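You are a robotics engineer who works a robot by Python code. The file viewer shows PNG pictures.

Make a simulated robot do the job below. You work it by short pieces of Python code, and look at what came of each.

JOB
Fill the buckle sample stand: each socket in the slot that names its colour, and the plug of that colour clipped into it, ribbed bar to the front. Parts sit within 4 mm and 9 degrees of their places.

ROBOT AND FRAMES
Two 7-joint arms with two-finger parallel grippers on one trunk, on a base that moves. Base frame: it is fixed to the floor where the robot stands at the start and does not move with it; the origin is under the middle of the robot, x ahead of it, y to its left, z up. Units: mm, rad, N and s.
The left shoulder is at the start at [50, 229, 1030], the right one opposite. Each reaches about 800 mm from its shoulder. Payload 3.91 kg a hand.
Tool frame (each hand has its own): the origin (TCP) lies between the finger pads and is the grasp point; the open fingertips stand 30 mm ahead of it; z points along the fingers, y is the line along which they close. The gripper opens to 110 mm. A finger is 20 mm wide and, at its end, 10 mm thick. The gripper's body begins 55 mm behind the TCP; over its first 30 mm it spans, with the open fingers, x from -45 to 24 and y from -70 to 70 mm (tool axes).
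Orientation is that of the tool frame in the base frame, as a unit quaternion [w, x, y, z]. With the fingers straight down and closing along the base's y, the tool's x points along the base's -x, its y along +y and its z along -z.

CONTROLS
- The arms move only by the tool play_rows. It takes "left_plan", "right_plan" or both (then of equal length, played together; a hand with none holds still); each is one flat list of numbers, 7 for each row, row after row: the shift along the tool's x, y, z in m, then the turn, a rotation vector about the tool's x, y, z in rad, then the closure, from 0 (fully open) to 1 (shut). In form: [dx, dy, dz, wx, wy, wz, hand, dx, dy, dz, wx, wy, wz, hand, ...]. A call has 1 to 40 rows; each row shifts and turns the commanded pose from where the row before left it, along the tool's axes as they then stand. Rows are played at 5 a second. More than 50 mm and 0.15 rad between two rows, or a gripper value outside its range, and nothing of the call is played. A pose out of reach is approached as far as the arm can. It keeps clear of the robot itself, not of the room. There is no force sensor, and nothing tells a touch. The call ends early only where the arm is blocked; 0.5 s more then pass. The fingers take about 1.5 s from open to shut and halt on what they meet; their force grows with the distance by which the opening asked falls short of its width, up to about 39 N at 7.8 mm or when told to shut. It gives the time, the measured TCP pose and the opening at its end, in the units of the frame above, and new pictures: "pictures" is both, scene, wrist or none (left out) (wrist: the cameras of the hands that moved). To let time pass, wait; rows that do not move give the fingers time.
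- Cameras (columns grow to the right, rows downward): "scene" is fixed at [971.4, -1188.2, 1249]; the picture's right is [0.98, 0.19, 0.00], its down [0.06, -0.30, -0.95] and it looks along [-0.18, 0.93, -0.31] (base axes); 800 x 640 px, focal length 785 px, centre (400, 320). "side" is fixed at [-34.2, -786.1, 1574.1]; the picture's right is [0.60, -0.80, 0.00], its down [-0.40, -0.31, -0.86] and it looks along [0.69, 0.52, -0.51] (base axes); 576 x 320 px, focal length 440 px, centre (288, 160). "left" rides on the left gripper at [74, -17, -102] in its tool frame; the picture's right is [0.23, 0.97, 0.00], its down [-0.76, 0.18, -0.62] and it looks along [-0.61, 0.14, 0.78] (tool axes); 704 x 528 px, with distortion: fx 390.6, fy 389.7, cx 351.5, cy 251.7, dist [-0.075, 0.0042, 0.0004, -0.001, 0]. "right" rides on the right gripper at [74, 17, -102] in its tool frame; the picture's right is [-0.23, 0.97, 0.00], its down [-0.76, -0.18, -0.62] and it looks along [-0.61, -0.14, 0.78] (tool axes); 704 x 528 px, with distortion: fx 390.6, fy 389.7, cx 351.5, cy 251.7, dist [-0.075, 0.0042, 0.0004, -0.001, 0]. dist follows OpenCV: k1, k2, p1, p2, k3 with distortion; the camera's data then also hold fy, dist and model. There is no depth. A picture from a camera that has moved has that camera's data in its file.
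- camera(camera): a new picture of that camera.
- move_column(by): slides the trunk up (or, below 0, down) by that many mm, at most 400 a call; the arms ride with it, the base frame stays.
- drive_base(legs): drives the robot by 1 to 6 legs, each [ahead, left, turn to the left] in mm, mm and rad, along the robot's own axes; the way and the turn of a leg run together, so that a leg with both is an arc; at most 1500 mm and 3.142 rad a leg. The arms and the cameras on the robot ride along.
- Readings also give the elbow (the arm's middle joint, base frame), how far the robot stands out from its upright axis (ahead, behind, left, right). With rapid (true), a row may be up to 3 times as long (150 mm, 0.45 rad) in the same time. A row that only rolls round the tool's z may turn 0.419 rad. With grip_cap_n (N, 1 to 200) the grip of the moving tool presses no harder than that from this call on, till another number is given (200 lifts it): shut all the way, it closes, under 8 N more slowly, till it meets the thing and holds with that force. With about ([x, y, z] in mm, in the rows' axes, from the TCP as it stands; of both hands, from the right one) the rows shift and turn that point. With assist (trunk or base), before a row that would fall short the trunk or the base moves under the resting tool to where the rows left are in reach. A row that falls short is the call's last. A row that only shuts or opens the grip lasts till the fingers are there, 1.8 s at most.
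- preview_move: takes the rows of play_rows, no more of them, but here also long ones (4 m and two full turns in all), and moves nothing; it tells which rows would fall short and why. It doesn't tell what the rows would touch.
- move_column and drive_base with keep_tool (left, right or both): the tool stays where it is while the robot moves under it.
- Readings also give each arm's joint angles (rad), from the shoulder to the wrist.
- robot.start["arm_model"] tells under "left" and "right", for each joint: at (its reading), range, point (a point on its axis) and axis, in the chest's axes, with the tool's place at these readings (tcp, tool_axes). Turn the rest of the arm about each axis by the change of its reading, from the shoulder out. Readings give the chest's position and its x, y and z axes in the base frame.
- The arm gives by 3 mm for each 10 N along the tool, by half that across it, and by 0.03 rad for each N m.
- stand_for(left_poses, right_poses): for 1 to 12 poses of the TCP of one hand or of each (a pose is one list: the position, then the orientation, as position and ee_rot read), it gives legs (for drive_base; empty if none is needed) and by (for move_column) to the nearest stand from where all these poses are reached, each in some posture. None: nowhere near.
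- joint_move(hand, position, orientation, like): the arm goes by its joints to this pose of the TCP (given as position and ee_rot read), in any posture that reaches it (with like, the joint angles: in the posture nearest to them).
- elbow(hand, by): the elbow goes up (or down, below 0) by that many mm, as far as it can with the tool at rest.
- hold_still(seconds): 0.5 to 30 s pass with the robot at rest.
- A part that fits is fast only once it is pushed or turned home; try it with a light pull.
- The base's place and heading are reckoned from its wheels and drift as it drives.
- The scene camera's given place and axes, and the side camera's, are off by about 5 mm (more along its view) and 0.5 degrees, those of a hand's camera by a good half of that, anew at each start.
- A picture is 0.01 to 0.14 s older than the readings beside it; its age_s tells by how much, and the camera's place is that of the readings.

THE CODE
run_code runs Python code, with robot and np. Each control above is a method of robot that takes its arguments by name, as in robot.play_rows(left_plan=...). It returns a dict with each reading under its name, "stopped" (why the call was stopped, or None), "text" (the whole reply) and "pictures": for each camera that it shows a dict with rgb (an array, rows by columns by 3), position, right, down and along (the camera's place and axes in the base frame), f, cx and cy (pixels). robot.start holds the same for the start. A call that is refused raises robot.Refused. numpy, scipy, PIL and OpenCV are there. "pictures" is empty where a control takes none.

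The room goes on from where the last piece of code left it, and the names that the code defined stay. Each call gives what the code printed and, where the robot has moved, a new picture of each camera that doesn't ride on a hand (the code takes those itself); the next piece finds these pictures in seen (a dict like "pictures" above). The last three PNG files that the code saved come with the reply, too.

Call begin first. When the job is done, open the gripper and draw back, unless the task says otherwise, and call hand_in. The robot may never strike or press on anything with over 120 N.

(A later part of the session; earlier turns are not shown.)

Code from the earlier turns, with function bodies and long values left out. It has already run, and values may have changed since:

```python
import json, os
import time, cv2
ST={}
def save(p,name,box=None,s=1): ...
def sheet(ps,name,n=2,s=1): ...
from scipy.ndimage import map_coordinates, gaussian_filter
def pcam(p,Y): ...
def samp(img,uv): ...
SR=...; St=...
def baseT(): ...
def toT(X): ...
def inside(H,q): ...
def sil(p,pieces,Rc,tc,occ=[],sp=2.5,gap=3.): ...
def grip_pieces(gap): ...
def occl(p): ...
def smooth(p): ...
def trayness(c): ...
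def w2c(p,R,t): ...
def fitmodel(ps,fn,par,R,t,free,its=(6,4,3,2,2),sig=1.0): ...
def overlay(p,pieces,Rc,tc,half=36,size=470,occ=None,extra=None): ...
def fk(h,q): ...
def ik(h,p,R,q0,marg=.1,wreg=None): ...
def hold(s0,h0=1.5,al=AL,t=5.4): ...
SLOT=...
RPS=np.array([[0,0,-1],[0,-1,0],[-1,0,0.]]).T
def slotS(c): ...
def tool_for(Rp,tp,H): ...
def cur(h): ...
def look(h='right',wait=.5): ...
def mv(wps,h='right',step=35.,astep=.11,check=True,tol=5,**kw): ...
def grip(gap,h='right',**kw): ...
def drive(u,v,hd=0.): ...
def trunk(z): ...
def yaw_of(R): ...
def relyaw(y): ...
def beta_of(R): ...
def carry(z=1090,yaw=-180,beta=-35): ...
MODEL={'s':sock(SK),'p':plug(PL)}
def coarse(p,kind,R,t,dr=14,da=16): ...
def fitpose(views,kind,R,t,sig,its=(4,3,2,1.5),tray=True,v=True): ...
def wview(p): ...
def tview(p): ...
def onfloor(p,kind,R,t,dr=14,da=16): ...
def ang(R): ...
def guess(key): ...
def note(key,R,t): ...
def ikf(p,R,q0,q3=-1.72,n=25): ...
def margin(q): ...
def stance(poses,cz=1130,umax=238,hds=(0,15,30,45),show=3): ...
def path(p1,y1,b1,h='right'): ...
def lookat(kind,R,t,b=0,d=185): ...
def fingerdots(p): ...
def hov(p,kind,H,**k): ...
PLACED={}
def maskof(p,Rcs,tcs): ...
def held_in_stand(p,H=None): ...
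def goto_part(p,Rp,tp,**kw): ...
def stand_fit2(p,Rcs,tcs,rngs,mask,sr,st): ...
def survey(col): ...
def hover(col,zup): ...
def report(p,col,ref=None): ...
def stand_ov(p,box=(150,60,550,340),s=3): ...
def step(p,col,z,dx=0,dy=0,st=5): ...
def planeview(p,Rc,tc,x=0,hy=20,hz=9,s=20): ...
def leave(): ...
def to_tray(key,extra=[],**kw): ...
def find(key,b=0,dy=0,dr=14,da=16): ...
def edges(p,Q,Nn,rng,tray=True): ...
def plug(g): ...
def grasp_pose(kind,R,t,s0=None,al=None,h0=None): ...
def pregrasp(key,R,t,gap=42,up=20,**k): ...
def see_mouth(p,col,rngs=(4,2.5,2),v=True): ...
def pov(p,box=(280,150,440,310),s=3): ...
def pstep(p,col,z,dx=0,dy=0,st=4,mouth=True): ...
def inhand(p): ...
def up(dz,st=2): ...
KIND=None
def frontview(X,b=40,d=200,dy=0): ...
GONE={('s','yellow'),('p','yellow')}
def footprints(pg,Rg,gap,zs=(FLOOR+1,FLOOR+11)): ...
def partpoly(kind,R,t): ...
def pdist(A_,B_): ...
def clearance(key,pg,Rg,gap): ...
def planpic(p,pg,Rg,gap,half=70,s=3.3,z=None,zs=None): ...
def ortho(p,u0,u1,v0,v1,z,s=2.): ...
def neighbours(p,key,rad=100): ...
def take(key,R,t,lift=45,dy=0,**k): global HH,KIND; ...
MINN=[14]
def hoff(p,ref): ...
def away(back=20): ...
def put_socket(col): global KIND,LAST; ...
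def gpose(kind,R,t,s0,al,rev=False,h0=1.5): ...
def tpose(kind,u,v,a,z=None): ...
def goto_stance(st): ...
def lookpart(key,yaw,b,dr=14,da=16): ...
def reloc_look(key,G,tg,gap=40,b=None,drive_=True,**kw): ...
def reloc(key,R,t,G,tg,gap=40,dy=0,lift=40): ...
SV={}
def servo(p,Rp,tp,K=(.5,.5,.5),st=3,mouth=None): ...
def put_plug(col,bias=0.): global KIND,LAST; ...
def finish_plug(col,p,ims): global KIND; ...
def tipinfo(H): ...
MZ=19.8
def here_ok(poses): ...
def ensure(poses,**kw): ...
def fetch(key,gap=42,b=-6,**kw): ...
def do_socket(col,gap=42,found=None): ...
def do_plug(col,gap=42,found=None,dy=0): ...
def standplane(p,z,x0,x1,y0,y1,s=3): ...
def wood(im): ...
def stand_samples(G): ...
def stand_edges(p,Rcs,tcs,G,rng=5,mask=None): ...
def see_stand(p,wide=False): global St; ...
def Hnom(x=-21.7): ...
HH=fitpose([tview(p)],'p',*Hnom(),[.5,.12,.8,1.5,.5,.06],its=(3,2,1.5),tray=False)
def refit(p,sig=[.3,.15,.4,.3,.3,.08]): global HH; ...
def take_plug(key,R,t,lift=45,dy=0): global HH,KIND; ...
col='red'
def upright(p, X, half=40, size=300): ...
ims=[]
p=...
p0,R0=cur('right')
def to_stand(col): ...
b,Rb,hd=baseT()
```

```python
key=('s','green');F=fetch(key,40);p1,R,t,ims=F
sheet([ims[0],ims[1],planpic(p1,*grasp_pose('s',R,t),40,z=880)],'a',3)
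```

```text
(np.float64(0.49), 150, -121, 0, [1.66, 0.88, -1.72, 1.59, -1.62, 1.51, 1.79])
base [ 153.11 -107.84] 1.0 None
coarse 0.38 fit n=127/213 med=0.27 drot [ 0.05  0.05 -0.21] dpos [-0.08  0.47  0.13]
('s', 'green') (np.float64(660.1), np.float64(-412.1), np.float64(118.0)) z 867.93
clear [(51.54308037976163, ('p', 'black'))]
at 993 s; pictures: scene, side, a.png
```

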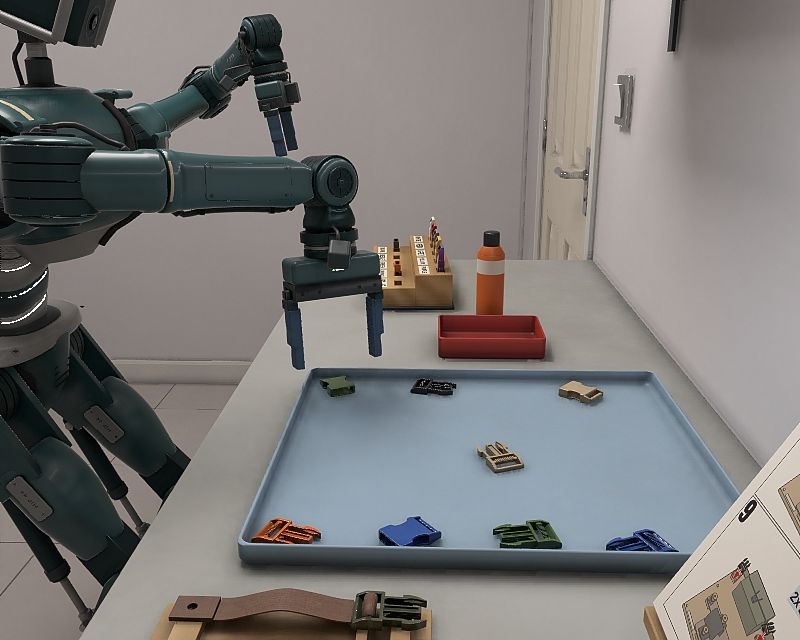

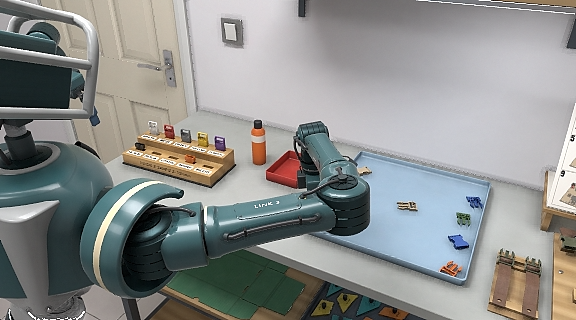

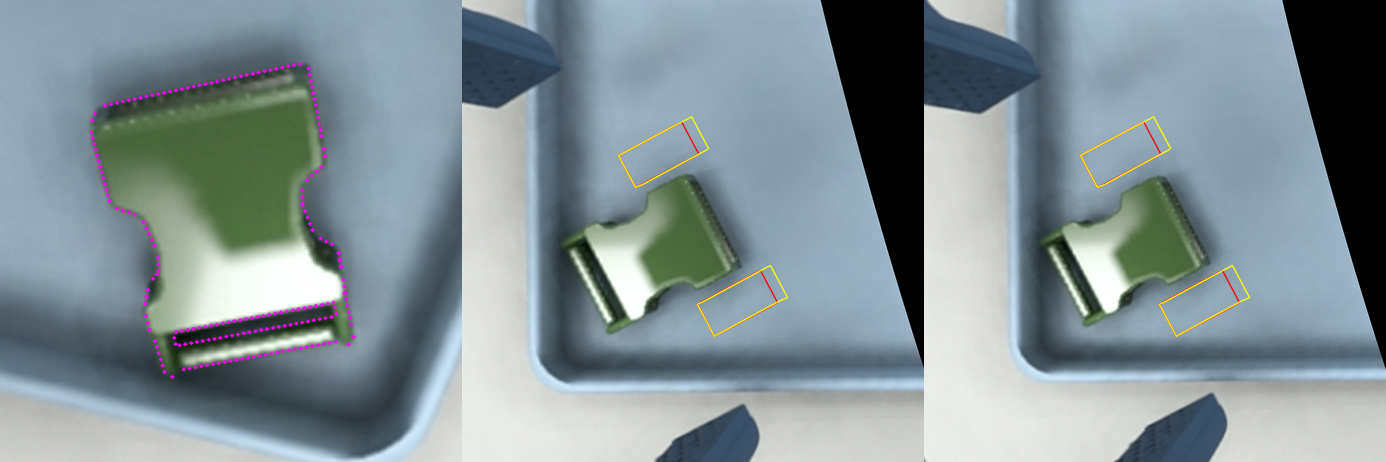

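```python
do_socket('green',40,F);os.replace('a.png','c.png')
key=('s','beige');F=fetch(key,40,b=8);p1,R,t,ims=F
sheet([ims[0],ims[1],planpic(p1,*grasp_pose('s',R,t),40,z=880)],'a',3)
```

```text
coarse 0.53 fit n=152/170 med=0.16 drot [-0.    0.11 -0.14] dpos [ 0.14  0.22 -0.1 ]
fit n=152/170 med=0.16 drot [ 0.01  0.04 -0.  ] dpos [ 0.03 -0.   -0.02]
('s', 'green') (np.float64(659.2), np.float64(-410.8), np.float64(117.8)) z 867.81
fit n=160/179 med=0.23 drot [0.08 0.16 0.01] dpos [-0.09  0.27  0.37]
fit n=41/99 med=0.11 drot [-0.58  0.02  1.24] dpos [-0.12 -0.1  -0.12]
gap 32.1 32.1 held at [ 5.96 -0.1  27.06] planned [ 5.85 -0.   27.36]
base [ 67.41 262.  ] 1.0 None
[stand 192 0.06 [ 1.3  3.3 -0.1]] anchor shift [0.07 3.06 0.39] 0.41
[stand 139 0.08 [-0.3  0.4  0.2]] held [-1.86  0.99 60.46] [-0.02  0.01 -0.31]
[stand 145 0.19 [ 1.4 -0.6  0.1]] held [ 0.65 -1.04 45.26] [-0.02  0.08  0.22]
[stand 154 0.12 [ 0.5  1.3 -0.2]] held [-0.34  0.83 46.27] [-0.03  0.01  0.22]
[stand 163 0.12 [-1.2 -0.3  0.2]] held [ 0.64 -0.23 46.21] [-0.02  0.01 -0.28]
[stand 152 0.08 [-1.2 -0.5  0.3]] held [-0.38 -0.38 37.99] [-0.01  0.05 -0.26]
[stand 150 0.11 [0.2 0.5 0.4]] held [ 0.21 -0.26 32.59] [-0.09 -0.31  0.27]
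Traceback (most recent call last):
  File "code71", line 2, in <module>
    do_socket('green',40,F);os.replace('a.png','c.png')
    ~~~~~~~~~^^^^^^^^^^^^^^
  File "code59", line 25, in do_socket
    ps=to_stand(col);out=put_socket(col);sheet(ims+[out[0],out[2]],'a',3);leave()
                         ~~~~~~~~~~^^^^^
  File "code51", line 46, in put_socket
    if hoff(p,ref)[2]>z+2.2: raise RuntimeError('socket held up')
                             ^^^^^^^^^^^^^^^^^^^^^^^^^^^^^^^^^^^^
RuntimeError: socket held up
at 1022 s; pictures: scene, side
```

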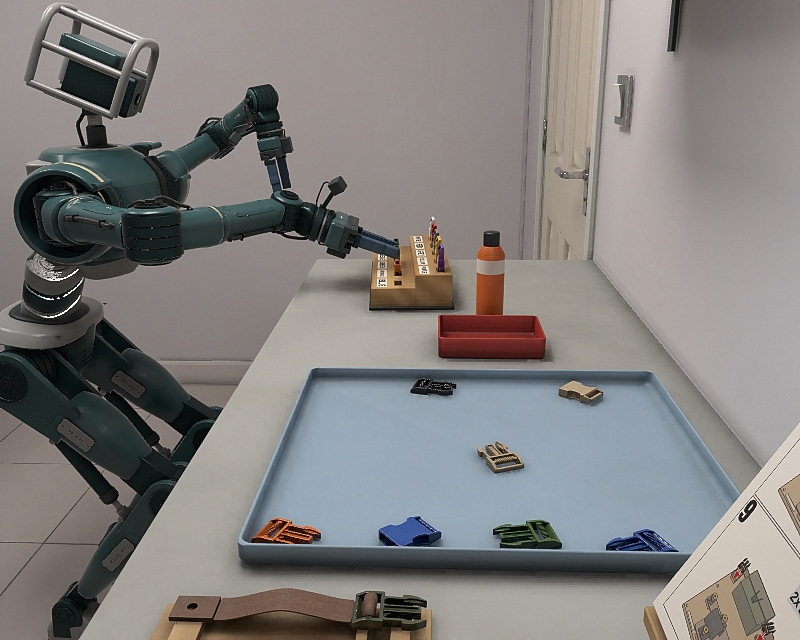

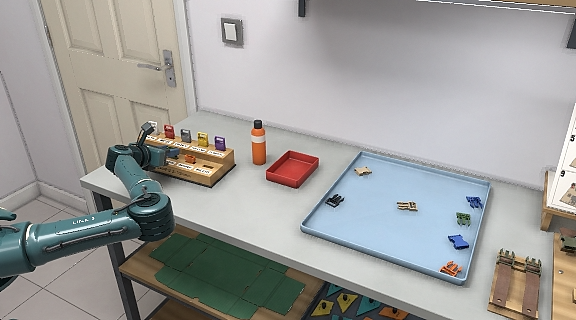

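```python
col='green';p=LAST[-1];im0=pov(p)
p0,R0=cur('right');mv([(p0+[0,0,7],R0)],step=3);p=look();see_stand(p)
Hn=fitpose([tview(p)],'s',hold(-3)[0],HH[1],[.5,.3,.5,.7,.5,.3],its=(2,1.5),tray=False);report(p,col)
SV.clear();p=servo(p,RPS,slotS(col)+[.9,0,36]);report(p,col)
p=servo(p,RPS,slotS(col)+[.9,0,30]);report(p,col)
sheet([im0,pov(p)],'a')
```

```text
[stand 155 0.08 [-0.8  0.8  0.4]] fit n=96/98 med=0.16 drot [-0.35  0.17  0.56] dpos [-0.27  0.2  -0.11]
held [ 0.29 -0.03 37.76] [-0.02 -0.    0.24]
[stand 151 0.10 [ 0.4 -0.1  1. ]] held [ 1.33 -0.16 36.21] [-0.    0.05  0.25]
[stand 152 0.12 [-1.  -0.7 -0.8]] held [ 1.14 -0.14 30.01] [-0.01  0.01  0.24]
at 1026 s; pictures: scene, side, a.png
```

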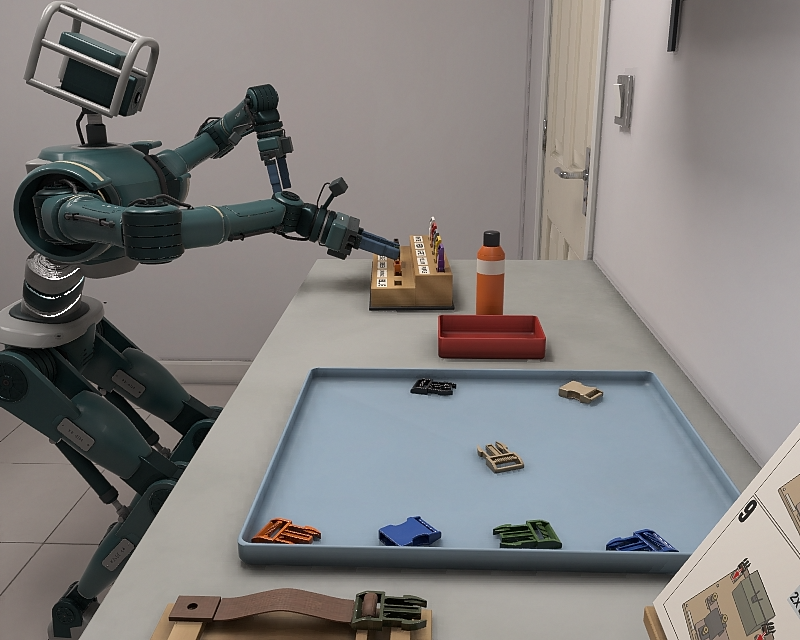

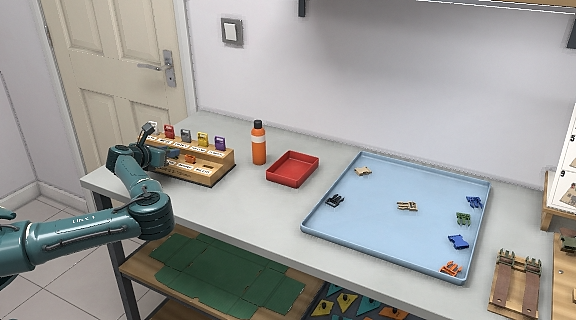

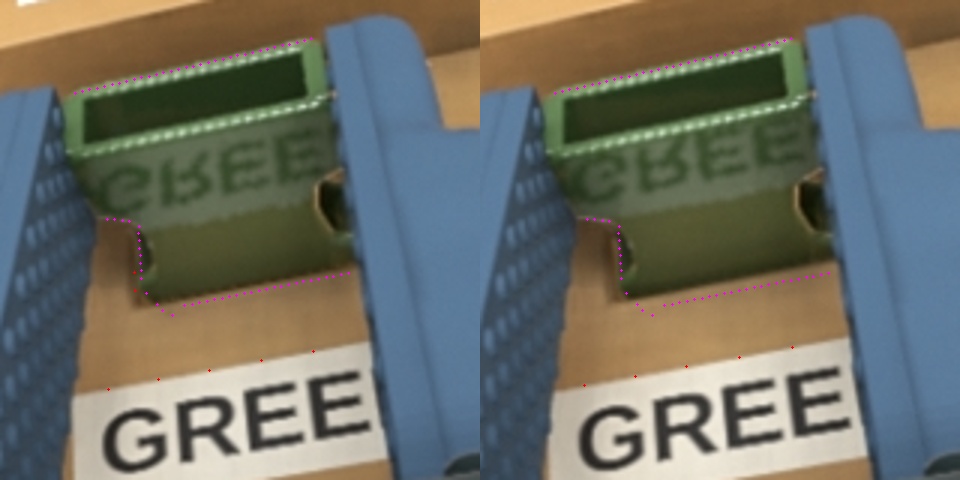

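```python
def seat_socket(p,col):
    global KIND
    ref=slotS(col);p=servo(p,RPS,ref+[.9,0,19.8]);report(p,col);LAST.append(p)
    if hoff(p,ref)[2]>22.2: raise RuntimeError('socket held up')
    grip(44);KIND=None;PLACED[('s',col)]=(RPS,ref+[0,0,MZ]);GONE.add(('s',col))
    p0,R0=cur('right');mv([(p0+[0,0,12],R0)],step=6)
    q=look();see_stand(q);see_mouth(q,col);away();return q
def put_socket(col):
    global LAST
    p=hover(col,58);LAST=[p];ref=slotS(col);SV.clear()
    for i in range(4):
        p=servo(p,RPS,ref+[.9,0,46.5],st=5);report(p,col)
        if np.abs(hoff(p,ref)[:2]-[.9,0]).max()<.9: break
    im=pov(p)
    for z in (37,30):
        p=servo(p,RPS,ref+[.9,0,z]);report(p,col);LAST.append(p)
        if hoff(p,ref)[2]>z+2.2: raise RuntimeError('socket held up')
    q=seat_socket(p,col);return [im,None,pov(q)]
q=seat_socket(p,'green');im=pov(q);leave()
key=('s','beige');F=fetch(key,40,b=8);p1,R,t,ims=F
sheet([im,ims[0],planpic(p1,*grasp_pose('s',R,t),40,z=880)],'a',3)
```

```text
[stand 136 0.10 [0.1 0.4 0.5]] held [ 0.9  -0.4  20.32] [-0.05 -0.15 -0.25]
[stand 149 0.10 [-0.1 -0.   0.7]] mouth n=44 med=0.10 [-0.48  0.08 19.8 ] yaw -0.64
(np.float64(0.52), 238, -297, 30, [1.63, 0.93, -1.72, 1.12, -1.63, 1.48, -1.69])
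base [ 188.72 -306.04] 30.3 None
base [ 244.85 -298.8 ] 30.6 None
coarse 0.53 fit n=153/161 med=0.22 drot [ 0.05  0.36 -0.26] dpos [ 0.18  0.2  -0.36]
('s', 'beige') (np.float64(964.1), np.float64(-424.6), np.float64(-40.3)) z 867.44
clear []
at 1052 s; pictures: scene, side, a.png
```

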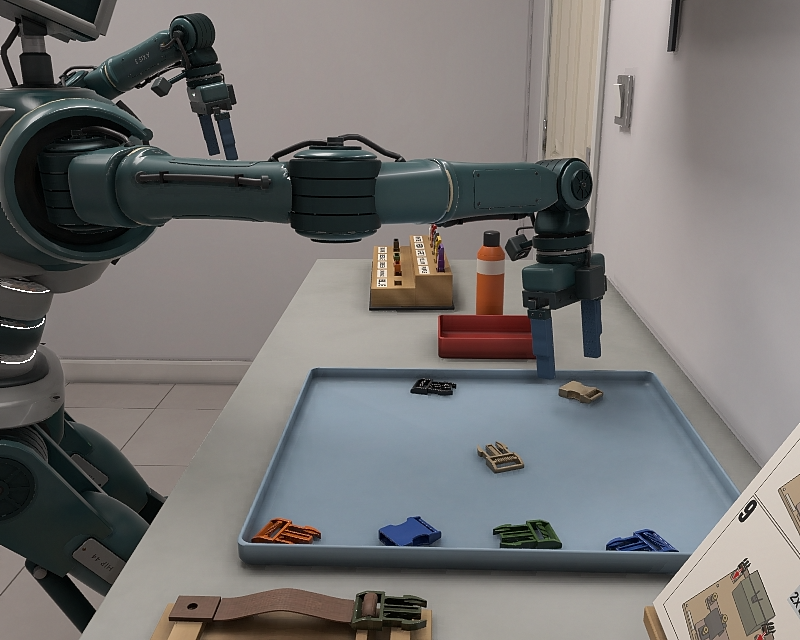

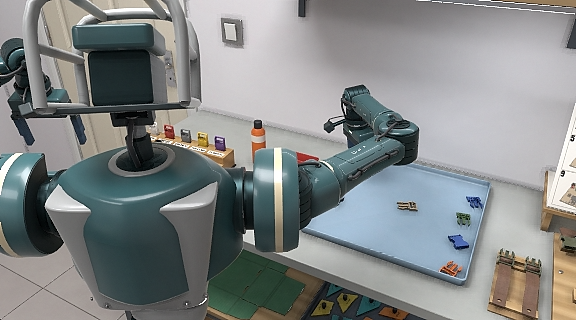

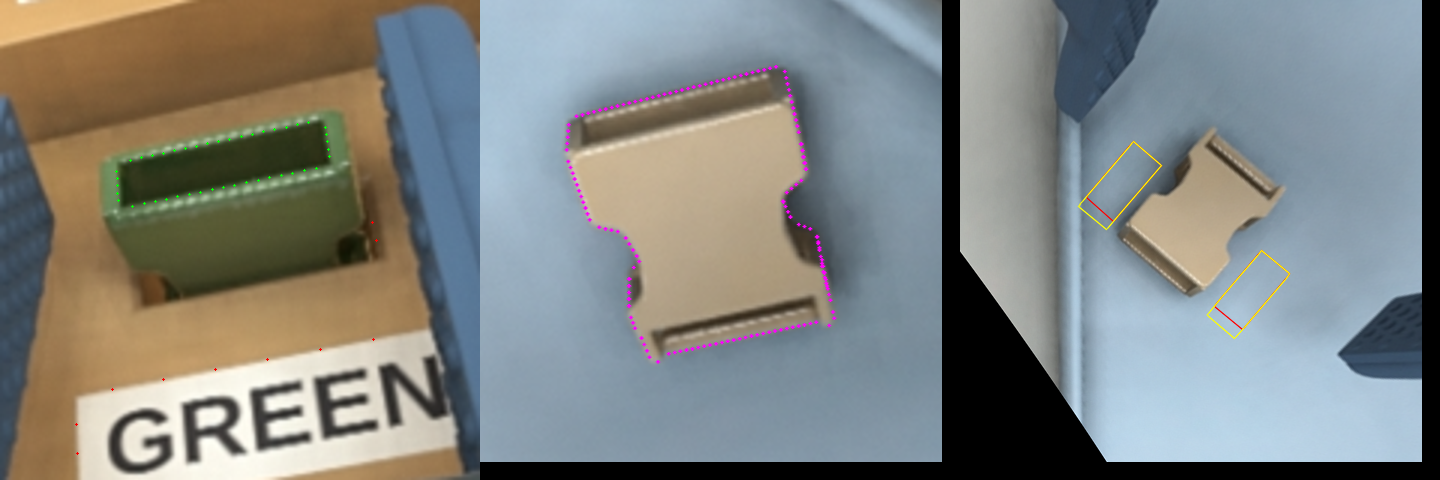

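```python
G=(26,12);tg=(840,-480,-35)
ims=reloc(key,R,t,G,tg,42)
do_socket('beige');os.replace('a.png','c.png')
key=('s','blue');G=(26,0);tg=(745,-620,0)
p1,R,t,ims=reloc_look(key,G,tg,40);sheet(ims+[planpic(p1,*grasp_pose('s',R,t),40,z=880)],'a',3)
```

```text
coarse 0.45 fit n=199/203 med=0.21 drot [ 0.06  0.07 -0.04] dpos [0.32 0.44 0.27]
gap 31.3
coarse 0.49 fit n=199/218 med=0.18 drot [-0.02  0.13 -0.02] dpos [ 0.04 -0.27 -0.27]
('s', 'beige') (np.float64(839.8), np.float64(-477.1), np.float64(-35.0)) z 867.53
clear [(26.214057505894313, ('p', 'black'))]
coarse 0.62 fit n=162/168 med=0.28 drot [ 0.04  0.35 -0.25] dpos [ 0.15 -0.52  0.07]
fit n=162/168 med=0.26 drot [0.04 0.26 0.04] dpos [-0.29  0.01  0.37]
('s', 'beige') (np.float64(840.0), np.float64(-478.7), np.float64(-35.2)) z 867.98
fit n=158/175 med=0.23 drot [ 0.12 -0.34  0.06] dpos [0.85 0.22 0.26]
fit n=98/99 med=0.09 drot [-0.61  0.05 -0.38] dpos [ 0.12  0.31 -0.08]
gap 32.2 32.2 held at [ 4.87  0.31 27.53] planned [ 5.85 -0.   27.36]
base [ 63.46 341.39] -0.3 None
[stand 174 0.05 [ 4.7  6.5 -1.3]] anchor shift [ 3.58  7.08 -0.43] 0.49
[stand 97 0.15 [ 0.5 -0.2  1.4]] held [-0.36  2.92 60.93] [-0.25 -0.17  0.34]
[stand 107 0.08 [-0.3 -0.1 -0.4]] held [-0.37 -0.34 44.51] [ 0.28  0.22 -0.13]
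[stand 110 0.07 [ 0.6 -0.3  0.5]] held [ 0.66 -0.36 45.55] [ 0.3   0.21 -0.12]
[stand 105 0.05 [-0.6 -0.2  0.4]] held [ 0.66 -0.55 36.46] [-0.05 -0.14 -0.13]
[stand 106 0.07 [ 0.  -0.4  0.9]] held [ 0.68 -0.36 30.19] [-0.04 -0.16 -0.1 ]
[stand 109 0.07 [ 0.2 -0.1 -0.1]] held [ 1.27  0.41 20.49] [-0.07 -0.04 -0.08]
[stand 105 0.06 [ 0.4  0.2 -0.4]] mouth n=44 med=0.13 [ 0.05  0.24 19.8 ] yaw -0.73
(np.float64(0.36), 238, -703, 30, [1.57, 0.7, -1.72, 1.63, -1.58, 1.42, -1.69])
base [ 194.31 -717.26] 30.0 None
base [ 236.21 -703.86] 29.9 None
coarse 0.49 fit n=151/221 med=0.15 drot [0.04 0.11 0.63] dpos [ 0.17  0.26 -0.3 ]
('s', 'blue') (np.float64(769.3), np.float64(-745.9), np.float64(38.6)) z 867.5
clear [(33.02747591320419, ('p', 'green'))] at target [(59.54573505266216, ('p', 'beige'))]
at 1131 s; pictures: scene, side, c.png, a.png
```

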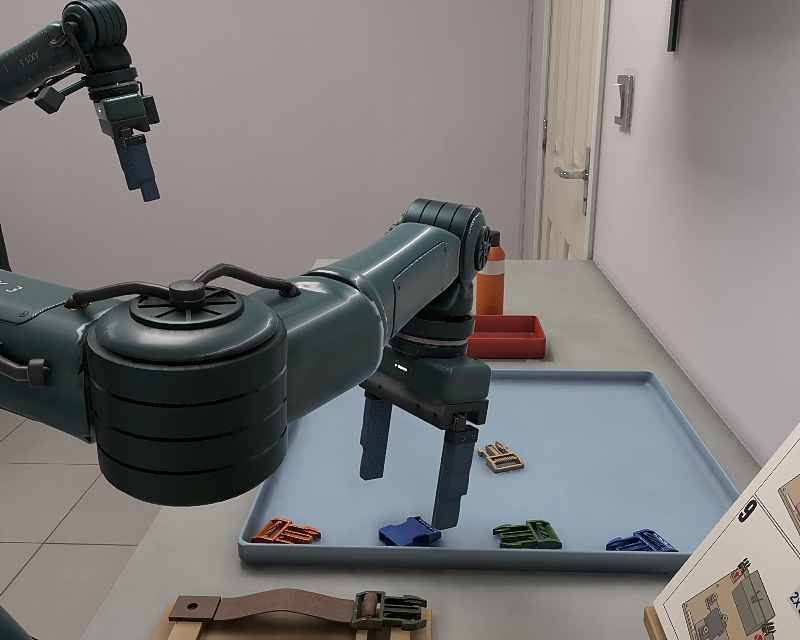

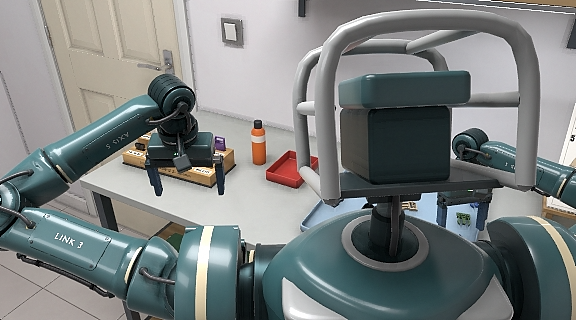

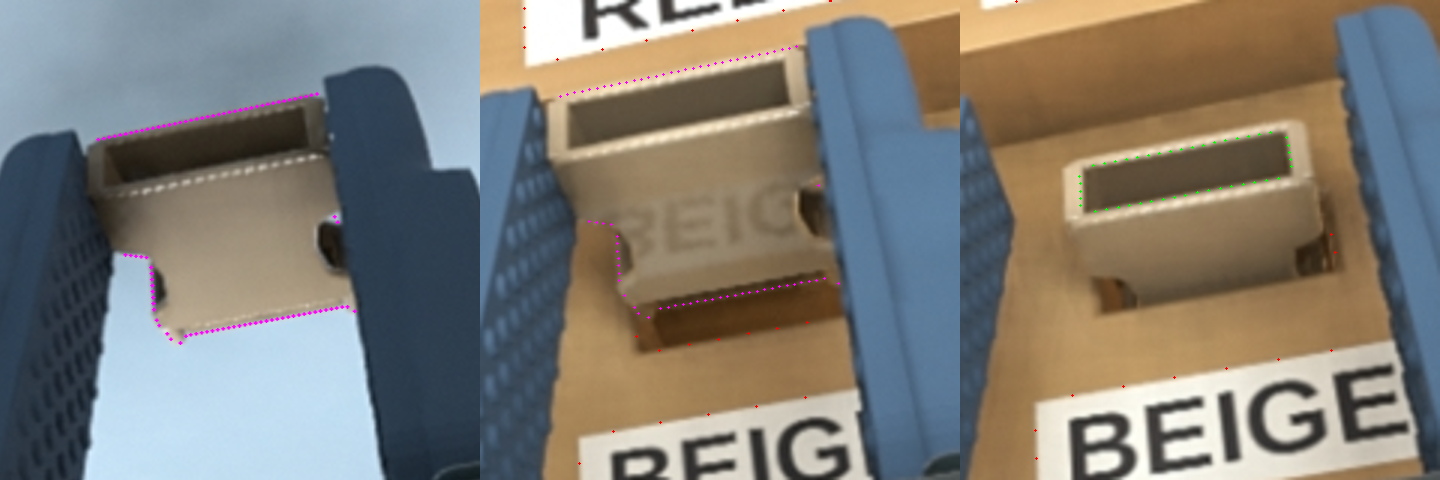

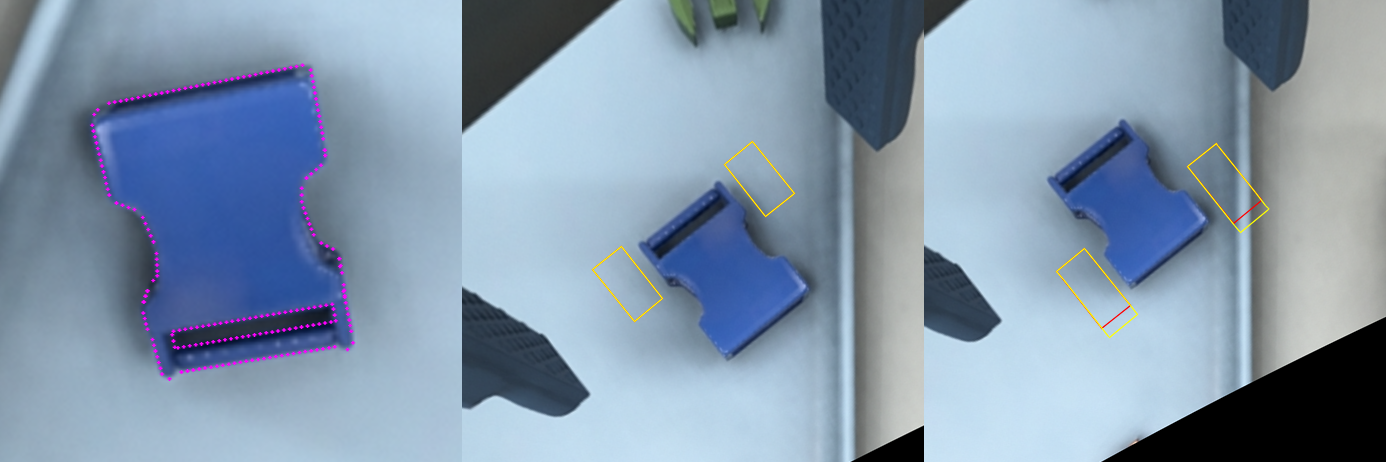

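```python
print('elbow',toT(ST['right_elbow']))
ims=reloc(key,R,t,G,tg,40)
do_socket('blue');os.replace('a.png','c.png')
do_plug('beige')
```

```text
elbow [ 678.26 -996.12 1105.2 ]
coarse 0.53 fit n=178/250 med=0.16 drot [ 0.05  0.22 -0.05] dpos [-0.16  0.14 -0.14]
gap 31.2
coarse 0.71 fit n=197/220 med=0.15 drot [-0.04  0.03 -0.43] dpos [-0.3   0.53  0.19]
('s', 'blue') (np.float64(743.7), np.float64(-619.3), np.float64(-0.4)) z 867.99
clear []
coarse 0.75 fit n=167/168 med=0.16 drot [ 0.04  0.3  -0.15] dpos [ 0.99 -0.25 -0.23]
fit n=166/167 med=0.14 drot [ 0.04  0.11 -0.01] dpos [0.02 0.01 0.02]
('s', 'blue') (np.float64(745.7), np.float64(-619.9), np.float64(-0.6)) z 867.77
fit n=119/175 med=0.12 drot [0.14 0.06 0.48] dpos [-0.52 -0.57 -0.78]
fit n=95/99 med=0.11 drot [-0.33  0.15 -0.19] dpos [ 0.22 -0.1  -0.05]
gap 32.3 32.3 held at [ 6.41 -0.1  28.03] planned [ 5.85 -0.   27.36]
base [ 65.97 131.04] 2.4 None
[stand 173 0.18 [4.8 4.1 0.4]] anchor shift [4.72 4.17 1.17] 0.5
[stand 89 0.12 [-0.3 -0.1  0.5]] held [-0.7  -0.03 55.74] [ 0.11 -0.17  0.1 ]
[stand 97 0.08 [ 0.2  0.4 -0.4]] held [ 1.94  0.82 47.55] [ 0.14 -0.15  0.12]
[stand 93 0.10 [ 0.9  0.9 -0.2]] held [ 1.26  0.11 47.12] [ 0.1 -0.2  0.1]
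[stand 88 0.21 [-0.8 -0.7 -0.7]] held [ 1.09 -0.24 37.49] [ 0.12  0.26 -0.16]
[stand 82 0.14 [0.6 0.5 1. ]] held [ 1.29 -0.19 30.41] [ 0.09  0.24 -0.23]
[stand 78 0.13 [-0.7  0.7  0.9]] held [ 1.24 -0.36 19.  ] [ 0.07  0.2  -0.3 ]
[stand 87 0.09 [ 0.  -0.2  1.1]] mouth n=44 med=0.16 [-0.48 -0.75 19.8 ] yaw -0.35
(np.float64(0.48), 238, -364, 15, [1.65, 0.93, -1.72, 1.37, -1.61, 1.52, 1.87])
base [ 198.54 -368.24] 14.8 None
base [ 235.5  -360.65] 15.2 None
coarse 0.38 fit n=270/402 med=0.26 drot [-0.18  0.06  0.1 ] dpos [ 1.05 -0.08 -0.63]
('p', 'beige') (np.float64(854.7), np.float64(-588.9), np.float64(113.1)) z 866.67
clear []
coarse 0.44 fit n=256/306 med=0.17 drot [-0.07 -0.26 -0.17] dpos [-0.76  0.55  0.87]
fit n=258/309 med=0.14 drot [-0.   -0.06  0.02] dpos [-0.32  0.06  0.41]
('p', 'beige') (np.float64(854.6), np.float64(-590.1), np.float64(113.0)) z 867.95
fit n=155/310 med=0.33 drot [-0.17  0.12  0.13] dpos [ 3.13  0.94 -2.1 ]
fingertip corner in the part frame [-24.65  -0.85  -3.66]
Traceback (most recent call last):
  File "code75", line 5, in <module>
    do_plug('beige')
    ~~~~~~~^^^^^^^^^
  File "code59", line 30, in do_plug
    p2,R,t=pregrasp(key,R,t,gap);p3,H3,p5=take_plug(key,R,t,dy=dy);ims=[ims[0]]
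                                          ~~~~~~~~~^^^^^^^^^^^^^^^
  File "code65", line 11, in take_plug
    if abs(c[2]+4.25)>1.6 or abs(c[0]+21.5)>2: save(hov(p3,'p',Hf),'a');raise RuntimeError('plug not where planned')
                                                                        ^^^^^^^^^^^^^^^^^^^^^^^^^^^^^^^^^^^^^^^^^^^^
RuntimeError: plug not where planned
at 1207 s; pictures: scene, side, c.png, a.png
```

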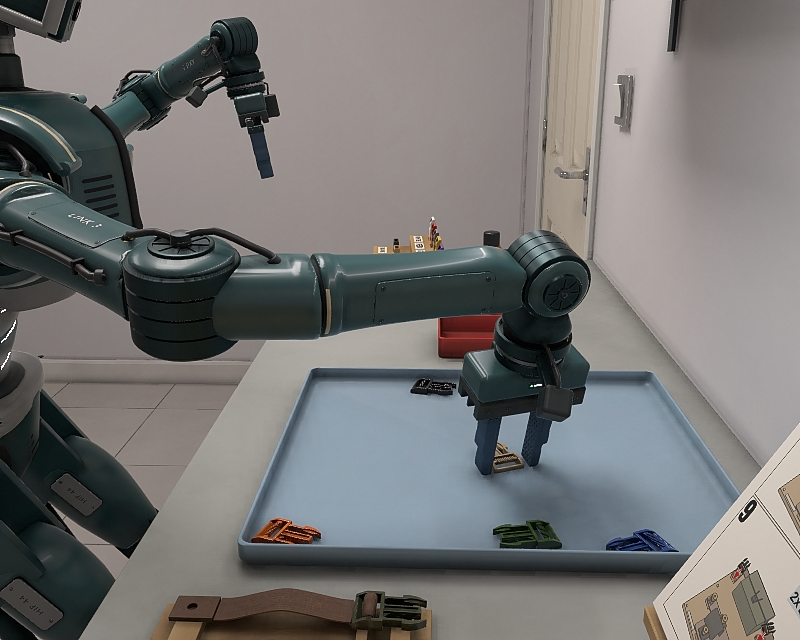

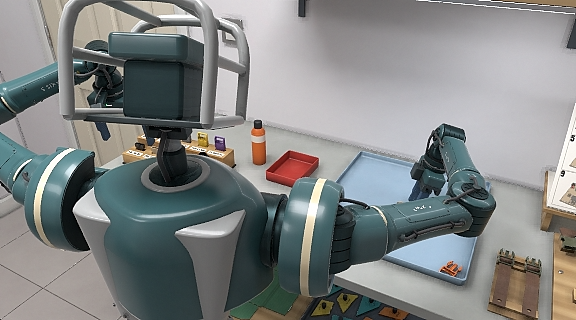

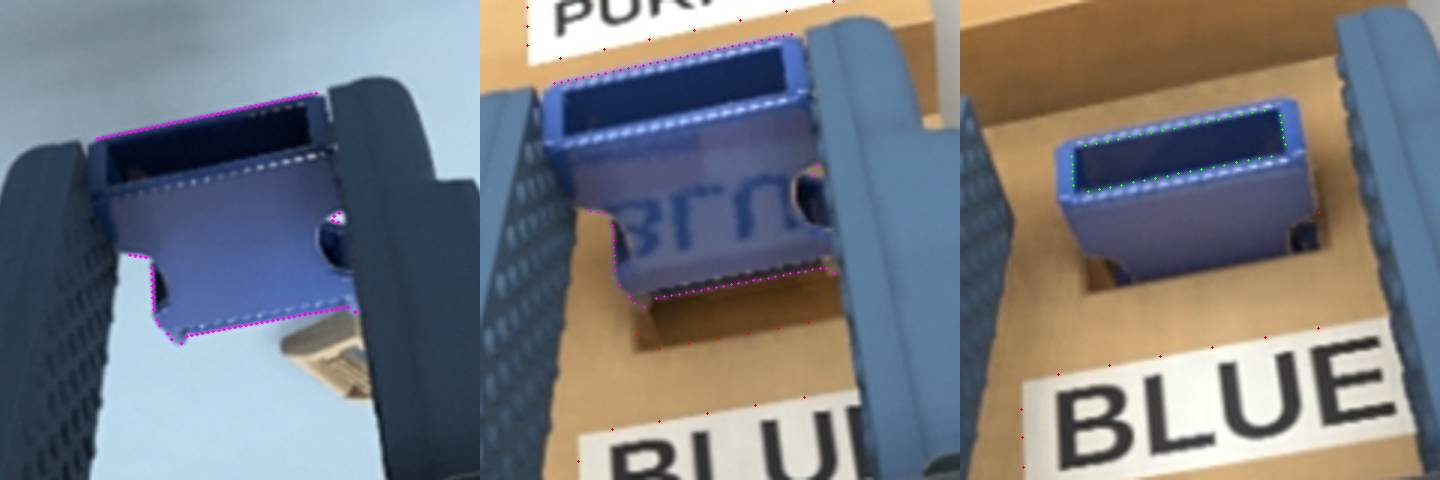

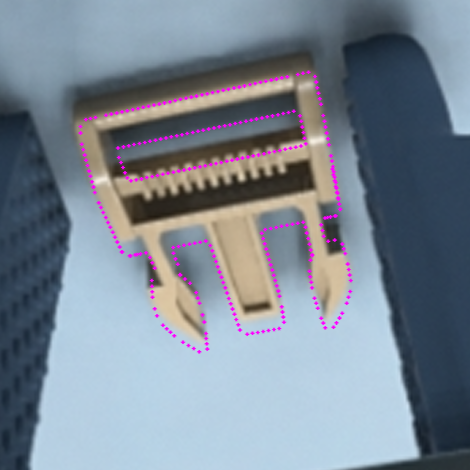

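```python
def plug_in_jaws(p,sig=[.3,.3,3,1.5,1.5,.3]):
    pcs=MODEL['p'];_,Rf,tf=tview(p);best=None
    tr=gaussian_filter(trayness(smooth(p)),.6)
    for x in np.arange(-26,-16.9,.5):
        for y in np.arange(-3,3.1,.5):
            Rn,tn=Hnom(x);tn=tn+[0,y,0]
            if best is None: I,J,Tt,Q,Nn=sil(p,pcs,Rf@Rn,Rf@tn+tf,occl(p));Vv=np.concatenate(pcs);P=Vv[I]*(1-Tt[:,None])+Vv[J]*Tt[:,None]
            uv=pcam(p,(P@Rn.T+tn)@Rf.T+tf);s=(samp(tr,uv+1.3*Nn)-samp(tr,uv-1.3*Nn)).mean()
            if best is None or s>best[0]: best=(s,Rn,tn)
    H=fitpose([tview(p)],'p',best[1],best[2],sig,its=(2,1.5,1.5));return H,(np.array([10,0,30])-H[1])@H[0]
def close_plug(lift=45):
    global HH,KIND
    for i in range(3):
        p3=look();Hf,c=plug_in_jaws(p3);print('corner',c)
        if -23<c[0]<-20.9: break
        p0,R0=cur('right');f=R0@Hf[0][:,0];f[2]=0
        if i==2: save(hov(p3,'p',Hf),'a');raise RuntimeError('plug not where planned')
        mv([(p0+[0,0,4],R0),(p0+[0,0,4]+f*(-21.8-c[0]),R0),(p0+f*(-21.8-c[0]),R0)],step=4)
    g=grip(0);p0,R0=cur('right');mv([(p0+[0,0,lift],R0)],step=12)
    p5=look();HH=fitpose([tview(p5)],'p',*Hnom(c[0]),[.6,.25,1.,1.5,.6,.12],its=(3,2,1.5));KIND='p';tipinfo(HH)
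    if not 30<p5['gap']<34: raise RuntimeError('odd gap')
    return p3,Hf,p5
def take_plug(key,R,t,lift=45,dy=0):
    pg,Rg=grasp_pose('p',R,t,h0=-.9);pg=pg+R[:,1]*dy
    mv([(pg+[0,0,14],Rg),(pg,Rg)],step=6);return close_plug(lift)
p3,Hf,p5=close_plug();ims=[hov(p3,'p',Hf),hov(p5,'p',HH)];sheet(ims,'a')
```

```text
fit n=268/323 med=0.11 drot [-0.08 -0.29  0.31] dpos [ 0.7   0.04 -0.44]
corner [-20.72  -0.92  -3.7 ]
fit n=262/319 med=0.11 drot [-0.04 -0.19  0.34] dpos [ 0.92 -0.38 -0.49]
corner [-21.43  -0.49  -3.69]
fit n=247/251 med=0.14 drot [-0.18  0.11  0.31] dpos [-0.25 -0.03 -0.1 ]
fingertip corner in the part frame [-21.18   0.16  -4.19]
at 1212 s; pictures: scene, side, a.png
```

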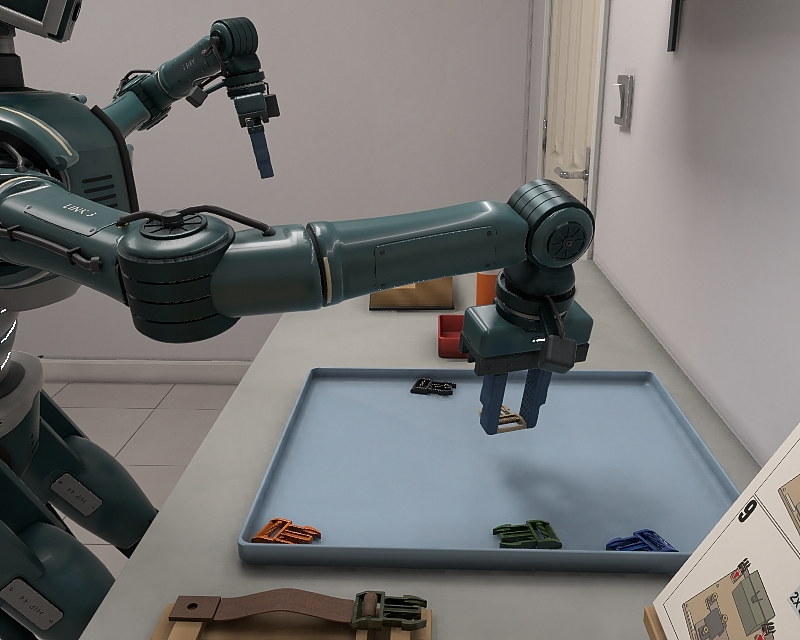

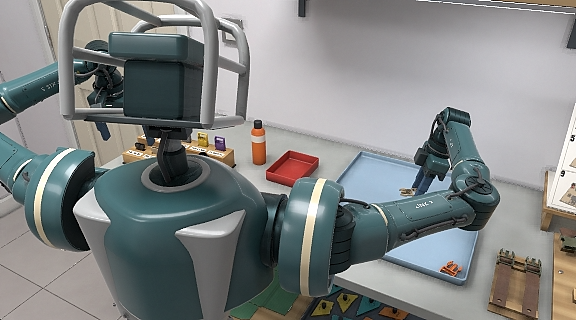

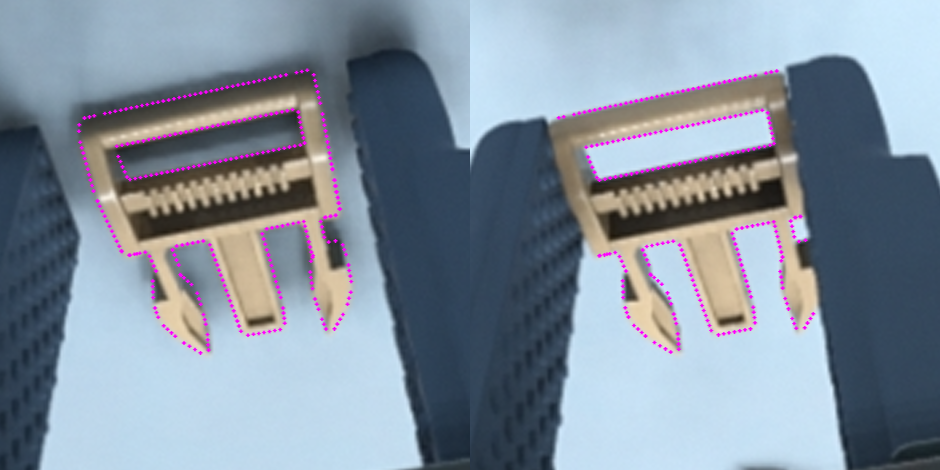

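```python
def refit(p,sig=None): pass
col='beige';ps=to_stand(col);sheet(put_plug(col),'b',3,.8);leave()
key=('p','green');F=fetch(key,42);p1,R,t,ims=F
sheet([ims[0],planpic(p1,*grasp_pose('p',R,t),40,z=880)],'a',2)
```

```text
base [ 68.94 327.94] 0.9 None
[stand 159 0.07 [ 9.7  4.2 -0.8]] anchor shift [ 9.26  5.28 -0.12] 0.57
[stand 57 0.05 [-0.5 -0.7  0.5]] held [-0.62  2.09 60.67] [-0.28  0.02 -0.07]
mouth n=37 med=0.07 [ 0.   -0.26 19.8 ] yaw -0.67
[stand 60 0.05 [-1.9 -0.7  0.3]] mouth n=33 med=0.15 [-0.06  0.19 19.8 ] yaw -0.88
z 35.5 -> [ 0.77 -0.68 35.16]
[stand 61 0.11 [-0.7 -0.6 -0.1]] mouth n=28 med=0.10 [ 0.11 -0.12 19.8 ] yaw -0.66
z 33 -> [ 0.9   0.71 33.05]
[stand 61 0.05 [-0.4 -0.5 -0.2]] mouth n=28 med=0.08 [ 0.03 -0.07 19.8 ] yaw -0.72
z 33 -> [ 0.85  0.66 33.23]
[stand 56 0.05 [0.8 0.4 0.3]] mouth n=30 med=0.12 [ 0.07  0.3  19.8 ] yaw -0.9
z 33 -> [-0.81 -0.36 33.  ]
[stand 58 0.05 [0.6 0.3 0.3]] mouth n=29 med=0.13 [ 0.01  0.36 19.8 ] yaw -0.9
z 33 -> [-0.79 -0.32 32.97]
[stand 58 0.05 [-0.1  0.6  0.1]] mouth n=32 med=0.12 [-0.01  0.35 19.8 ] yaw -0.8
z 33 -> [ 0.31 -0.77 33.15]
[stand 56 0.09 [0.5 0.  0.9]] z 27.5 -> [-0.29 -0.72 26.85]
[stand 73 0.09 [-0.5 -0.6 -0.5]] z 23 -> [-0.94 -0.54 23.06]
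[stand 85 0.11 [-0.4 -0.6 -0.6]] z 14 -> [-0.82  0.32 14.06]
[stand 96 0.08 [-0.2 -0.1 -0.9]] z 5 -> [-1.04  0.62  3.98]
[stand 79 0.08 [ 0.2 -0.6  0.6]] z -3.5 -> [-0.32  0.63  0.73]
[stand 86 0.07 [-0.3  0.8  0. ]] z 11 -> [ 0.24  0.74 10.7 ]
[stand 83 0.05 [-0.   0.4  0.3]] z -0.268725330725033 -> [ 0.01 -0.03  0.97]
(np.float64(0.35), 238, -692, 30, [1.65, 1.0, -1.72, 1.54, -1.6, 1.42, 0.85])
base [ 197.03 -711.39] 30.4 None
base [ 237.95 -692.5 ] 30.5 None
coarse 0.38 fit n=303/407 med=0.26 drot [ 0.05 -0.1   0.09] dpos [-0.73 -0.15  0.28]
('p', 'green') (np.float64(863.2), np.float64(-742.9), np.float64(-167.7)) z 867.58
clear [(38.69082389717758, ('p', 'blue'))]
at 1273 s; pictures: scene, side, b.png, a.png
```

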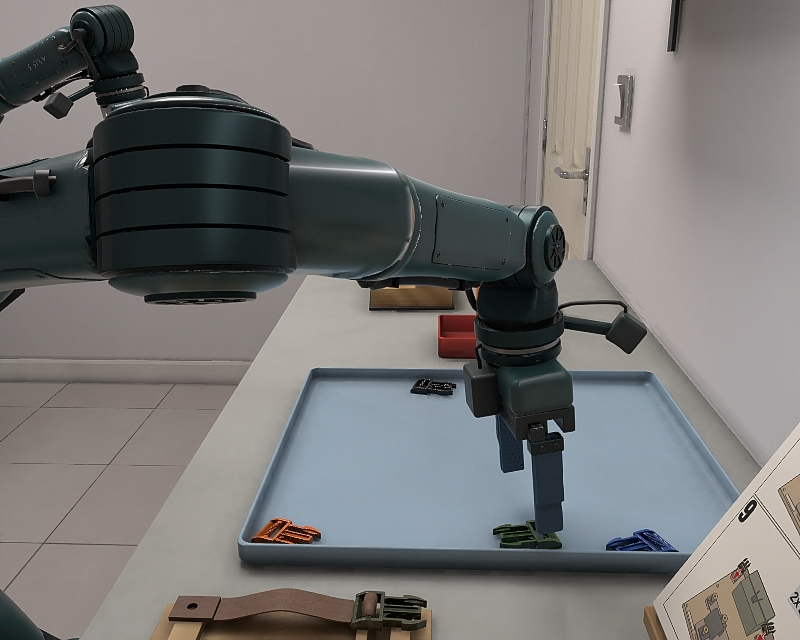

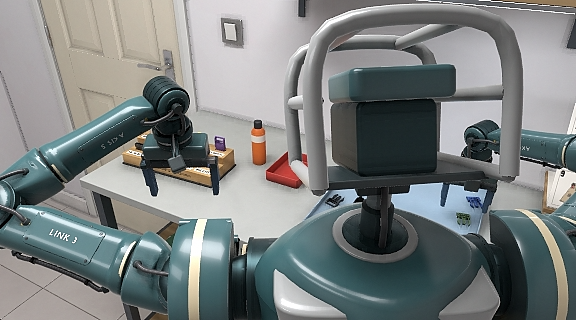

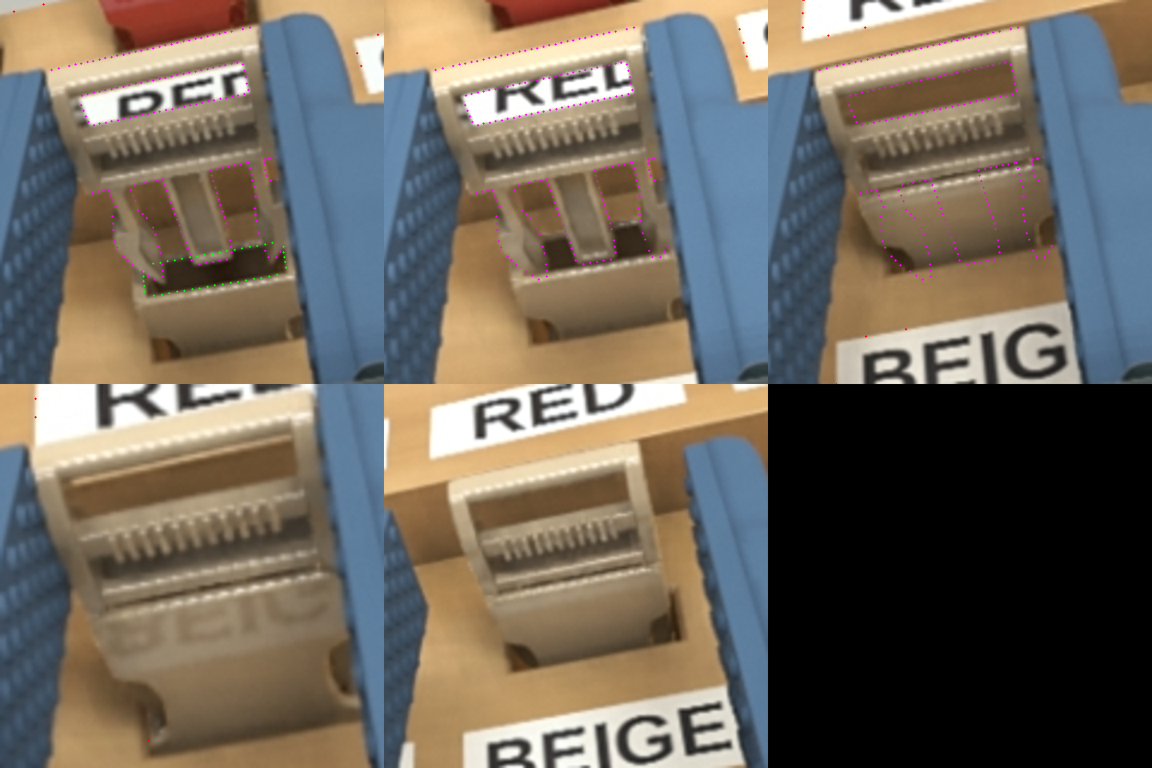

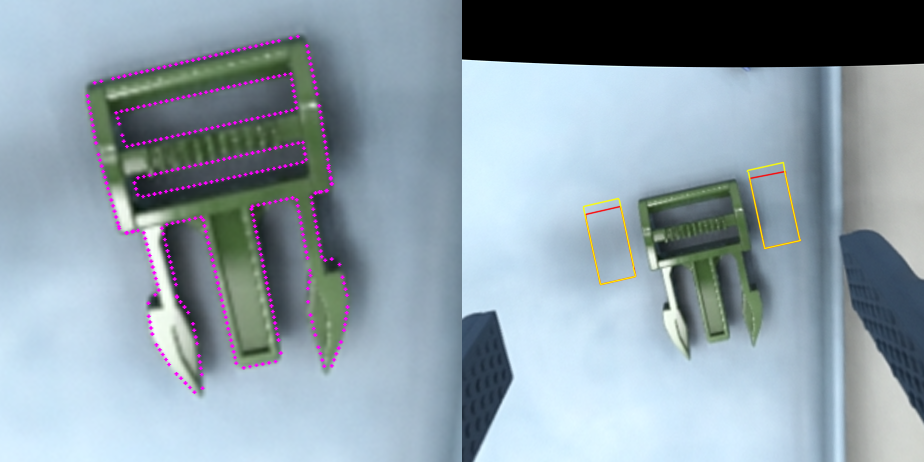

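```python
do_plug('green',40,F)
key=('p','black');F=fetch(key,40);p1,R,t,ims=F
sheet([ims[0],planpic(p1,*grasp_pose('p',R,t),38,z=880),planpic(p1,*grasp_pose('p',R,t),38,z=863)],'a',3)
```

```text
coarse 0.42 fit n=235/306 med=0.15 drot [-0.08 -0.26 -0.07] dpos [ 0.11 -0.19  0.36]
fit n=234/306 med=0.12 drot [-0.06 -0.11 -0.02] dpos [-0.09  0.02  0.13]
('p', 'green') (np.float64(863.5), np.float64(-741.8), np.float64(-167.8)) z 868.06
fit n=219/319 med=0.14 drot [ 0.03 -0.34 -0.13] dpos [ 0.37  0.18 -0.37]
corner [-21.9   -0.24  -3.75]
fit n=247/251 med=0.21 drot [-0.29 -0.09  0.24] dpos [-0.04 -0.02 -0.06]
fingertip corner in the part frame [-21.86   0.13  -4.15]
base [ 59.39 276.96] 0.7 None
[stand 162 0.04 [ 0.1  7.4 -0.2]] anchor shift [-1.16  6.81  0.16] 1.08
[stand 70 0.09 [ 1.4 -0.5  1.6]] held [-2.56  1.16 61.78] [ 0.03  0.11 -0.04]
mouth n=37 med=0.19 [-0.34 -0.14 19.8 ] yaw -0.77
[stand 76 0.07 [-1.1 -0.8 -0.4]] mouth n=29 med=0.16 [-0.6  -0.08 19.8 ] yaw -0.96
z 35.5 -> [ 0.93 -0.33 34.03]
[stand 78 0.12 [-0.9  2.1  0.5]] mouth n=28 med=0.14 [-0.53 -0.04 19.8 ] yaw -1.06
z 33 -> [ 1.06 -0.38 32.65]
[stand 75 0.11 [-0.5  0.6  0.1]] mouth n=30 med=0.24 [-0.51 -0.08 19.8 ] yaw -1.08
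z 33 -> [-0.03 -0.5  32.69]
[stand 73 0.07 [1.2 1.  0.2]] z 27.5 -> [-0.11  0.07 27.15]
[stand 90 0.07 [ 0.2 -1.3 -1. ]] z 23 -> [-0.23  0.28 22.76]
[stand 90 0.07 [-0.5  0.2  0.7]] z 14 -> [-0.11  0.88 14.76]
[stand 116 0.06 [-0.3 -1.6  0.4]] z 5 -> [-0.01  0.81  5.14]
Traceback (most recent call last):
  File "code55", line 29, in go_
    q=servo(p,SV['tgt'][0],np.r_[SV['tgt'][1][:2],t[2]+z],(0,0,0),st);e=hoff(q,t);print('z',z,'->',e);LAST.append(q);return q,e
  File "code55", line 7, in servo
    dR=Rp@Rb.T;goto_part(p,dR@Rh,th+tp-tb,step=st,astep=.03,tol=10);SV['tgt']=(Rp,np.array(tp,float))
               ~~~~~~~~~^^^^^^^^^^^^^^^^^^^^^^^^^^^^^^^^^^^^^^^^^^^
  File "code32", line 37, in goto_part
    return mv([(p['pt']+p['Rt']@pt,p['Rt']@Rt)],**kw)
  File "code27", line 11, in mv
    if 'every row' not in t: raise RuntimeError(t)
                             ^^^^^^^^^^^^^^^^^^^^^
RuntimeError: right hand would fall short: row 1 (row 1: joint 5 at its end (1 is at the shoulder); short by 4.0 mm and 0.0 rad; another posture of the arm reaches the last pose; with assist the robot looks for a place from which the rows are in reach)
at 1309 s; pictures: scene, side
```

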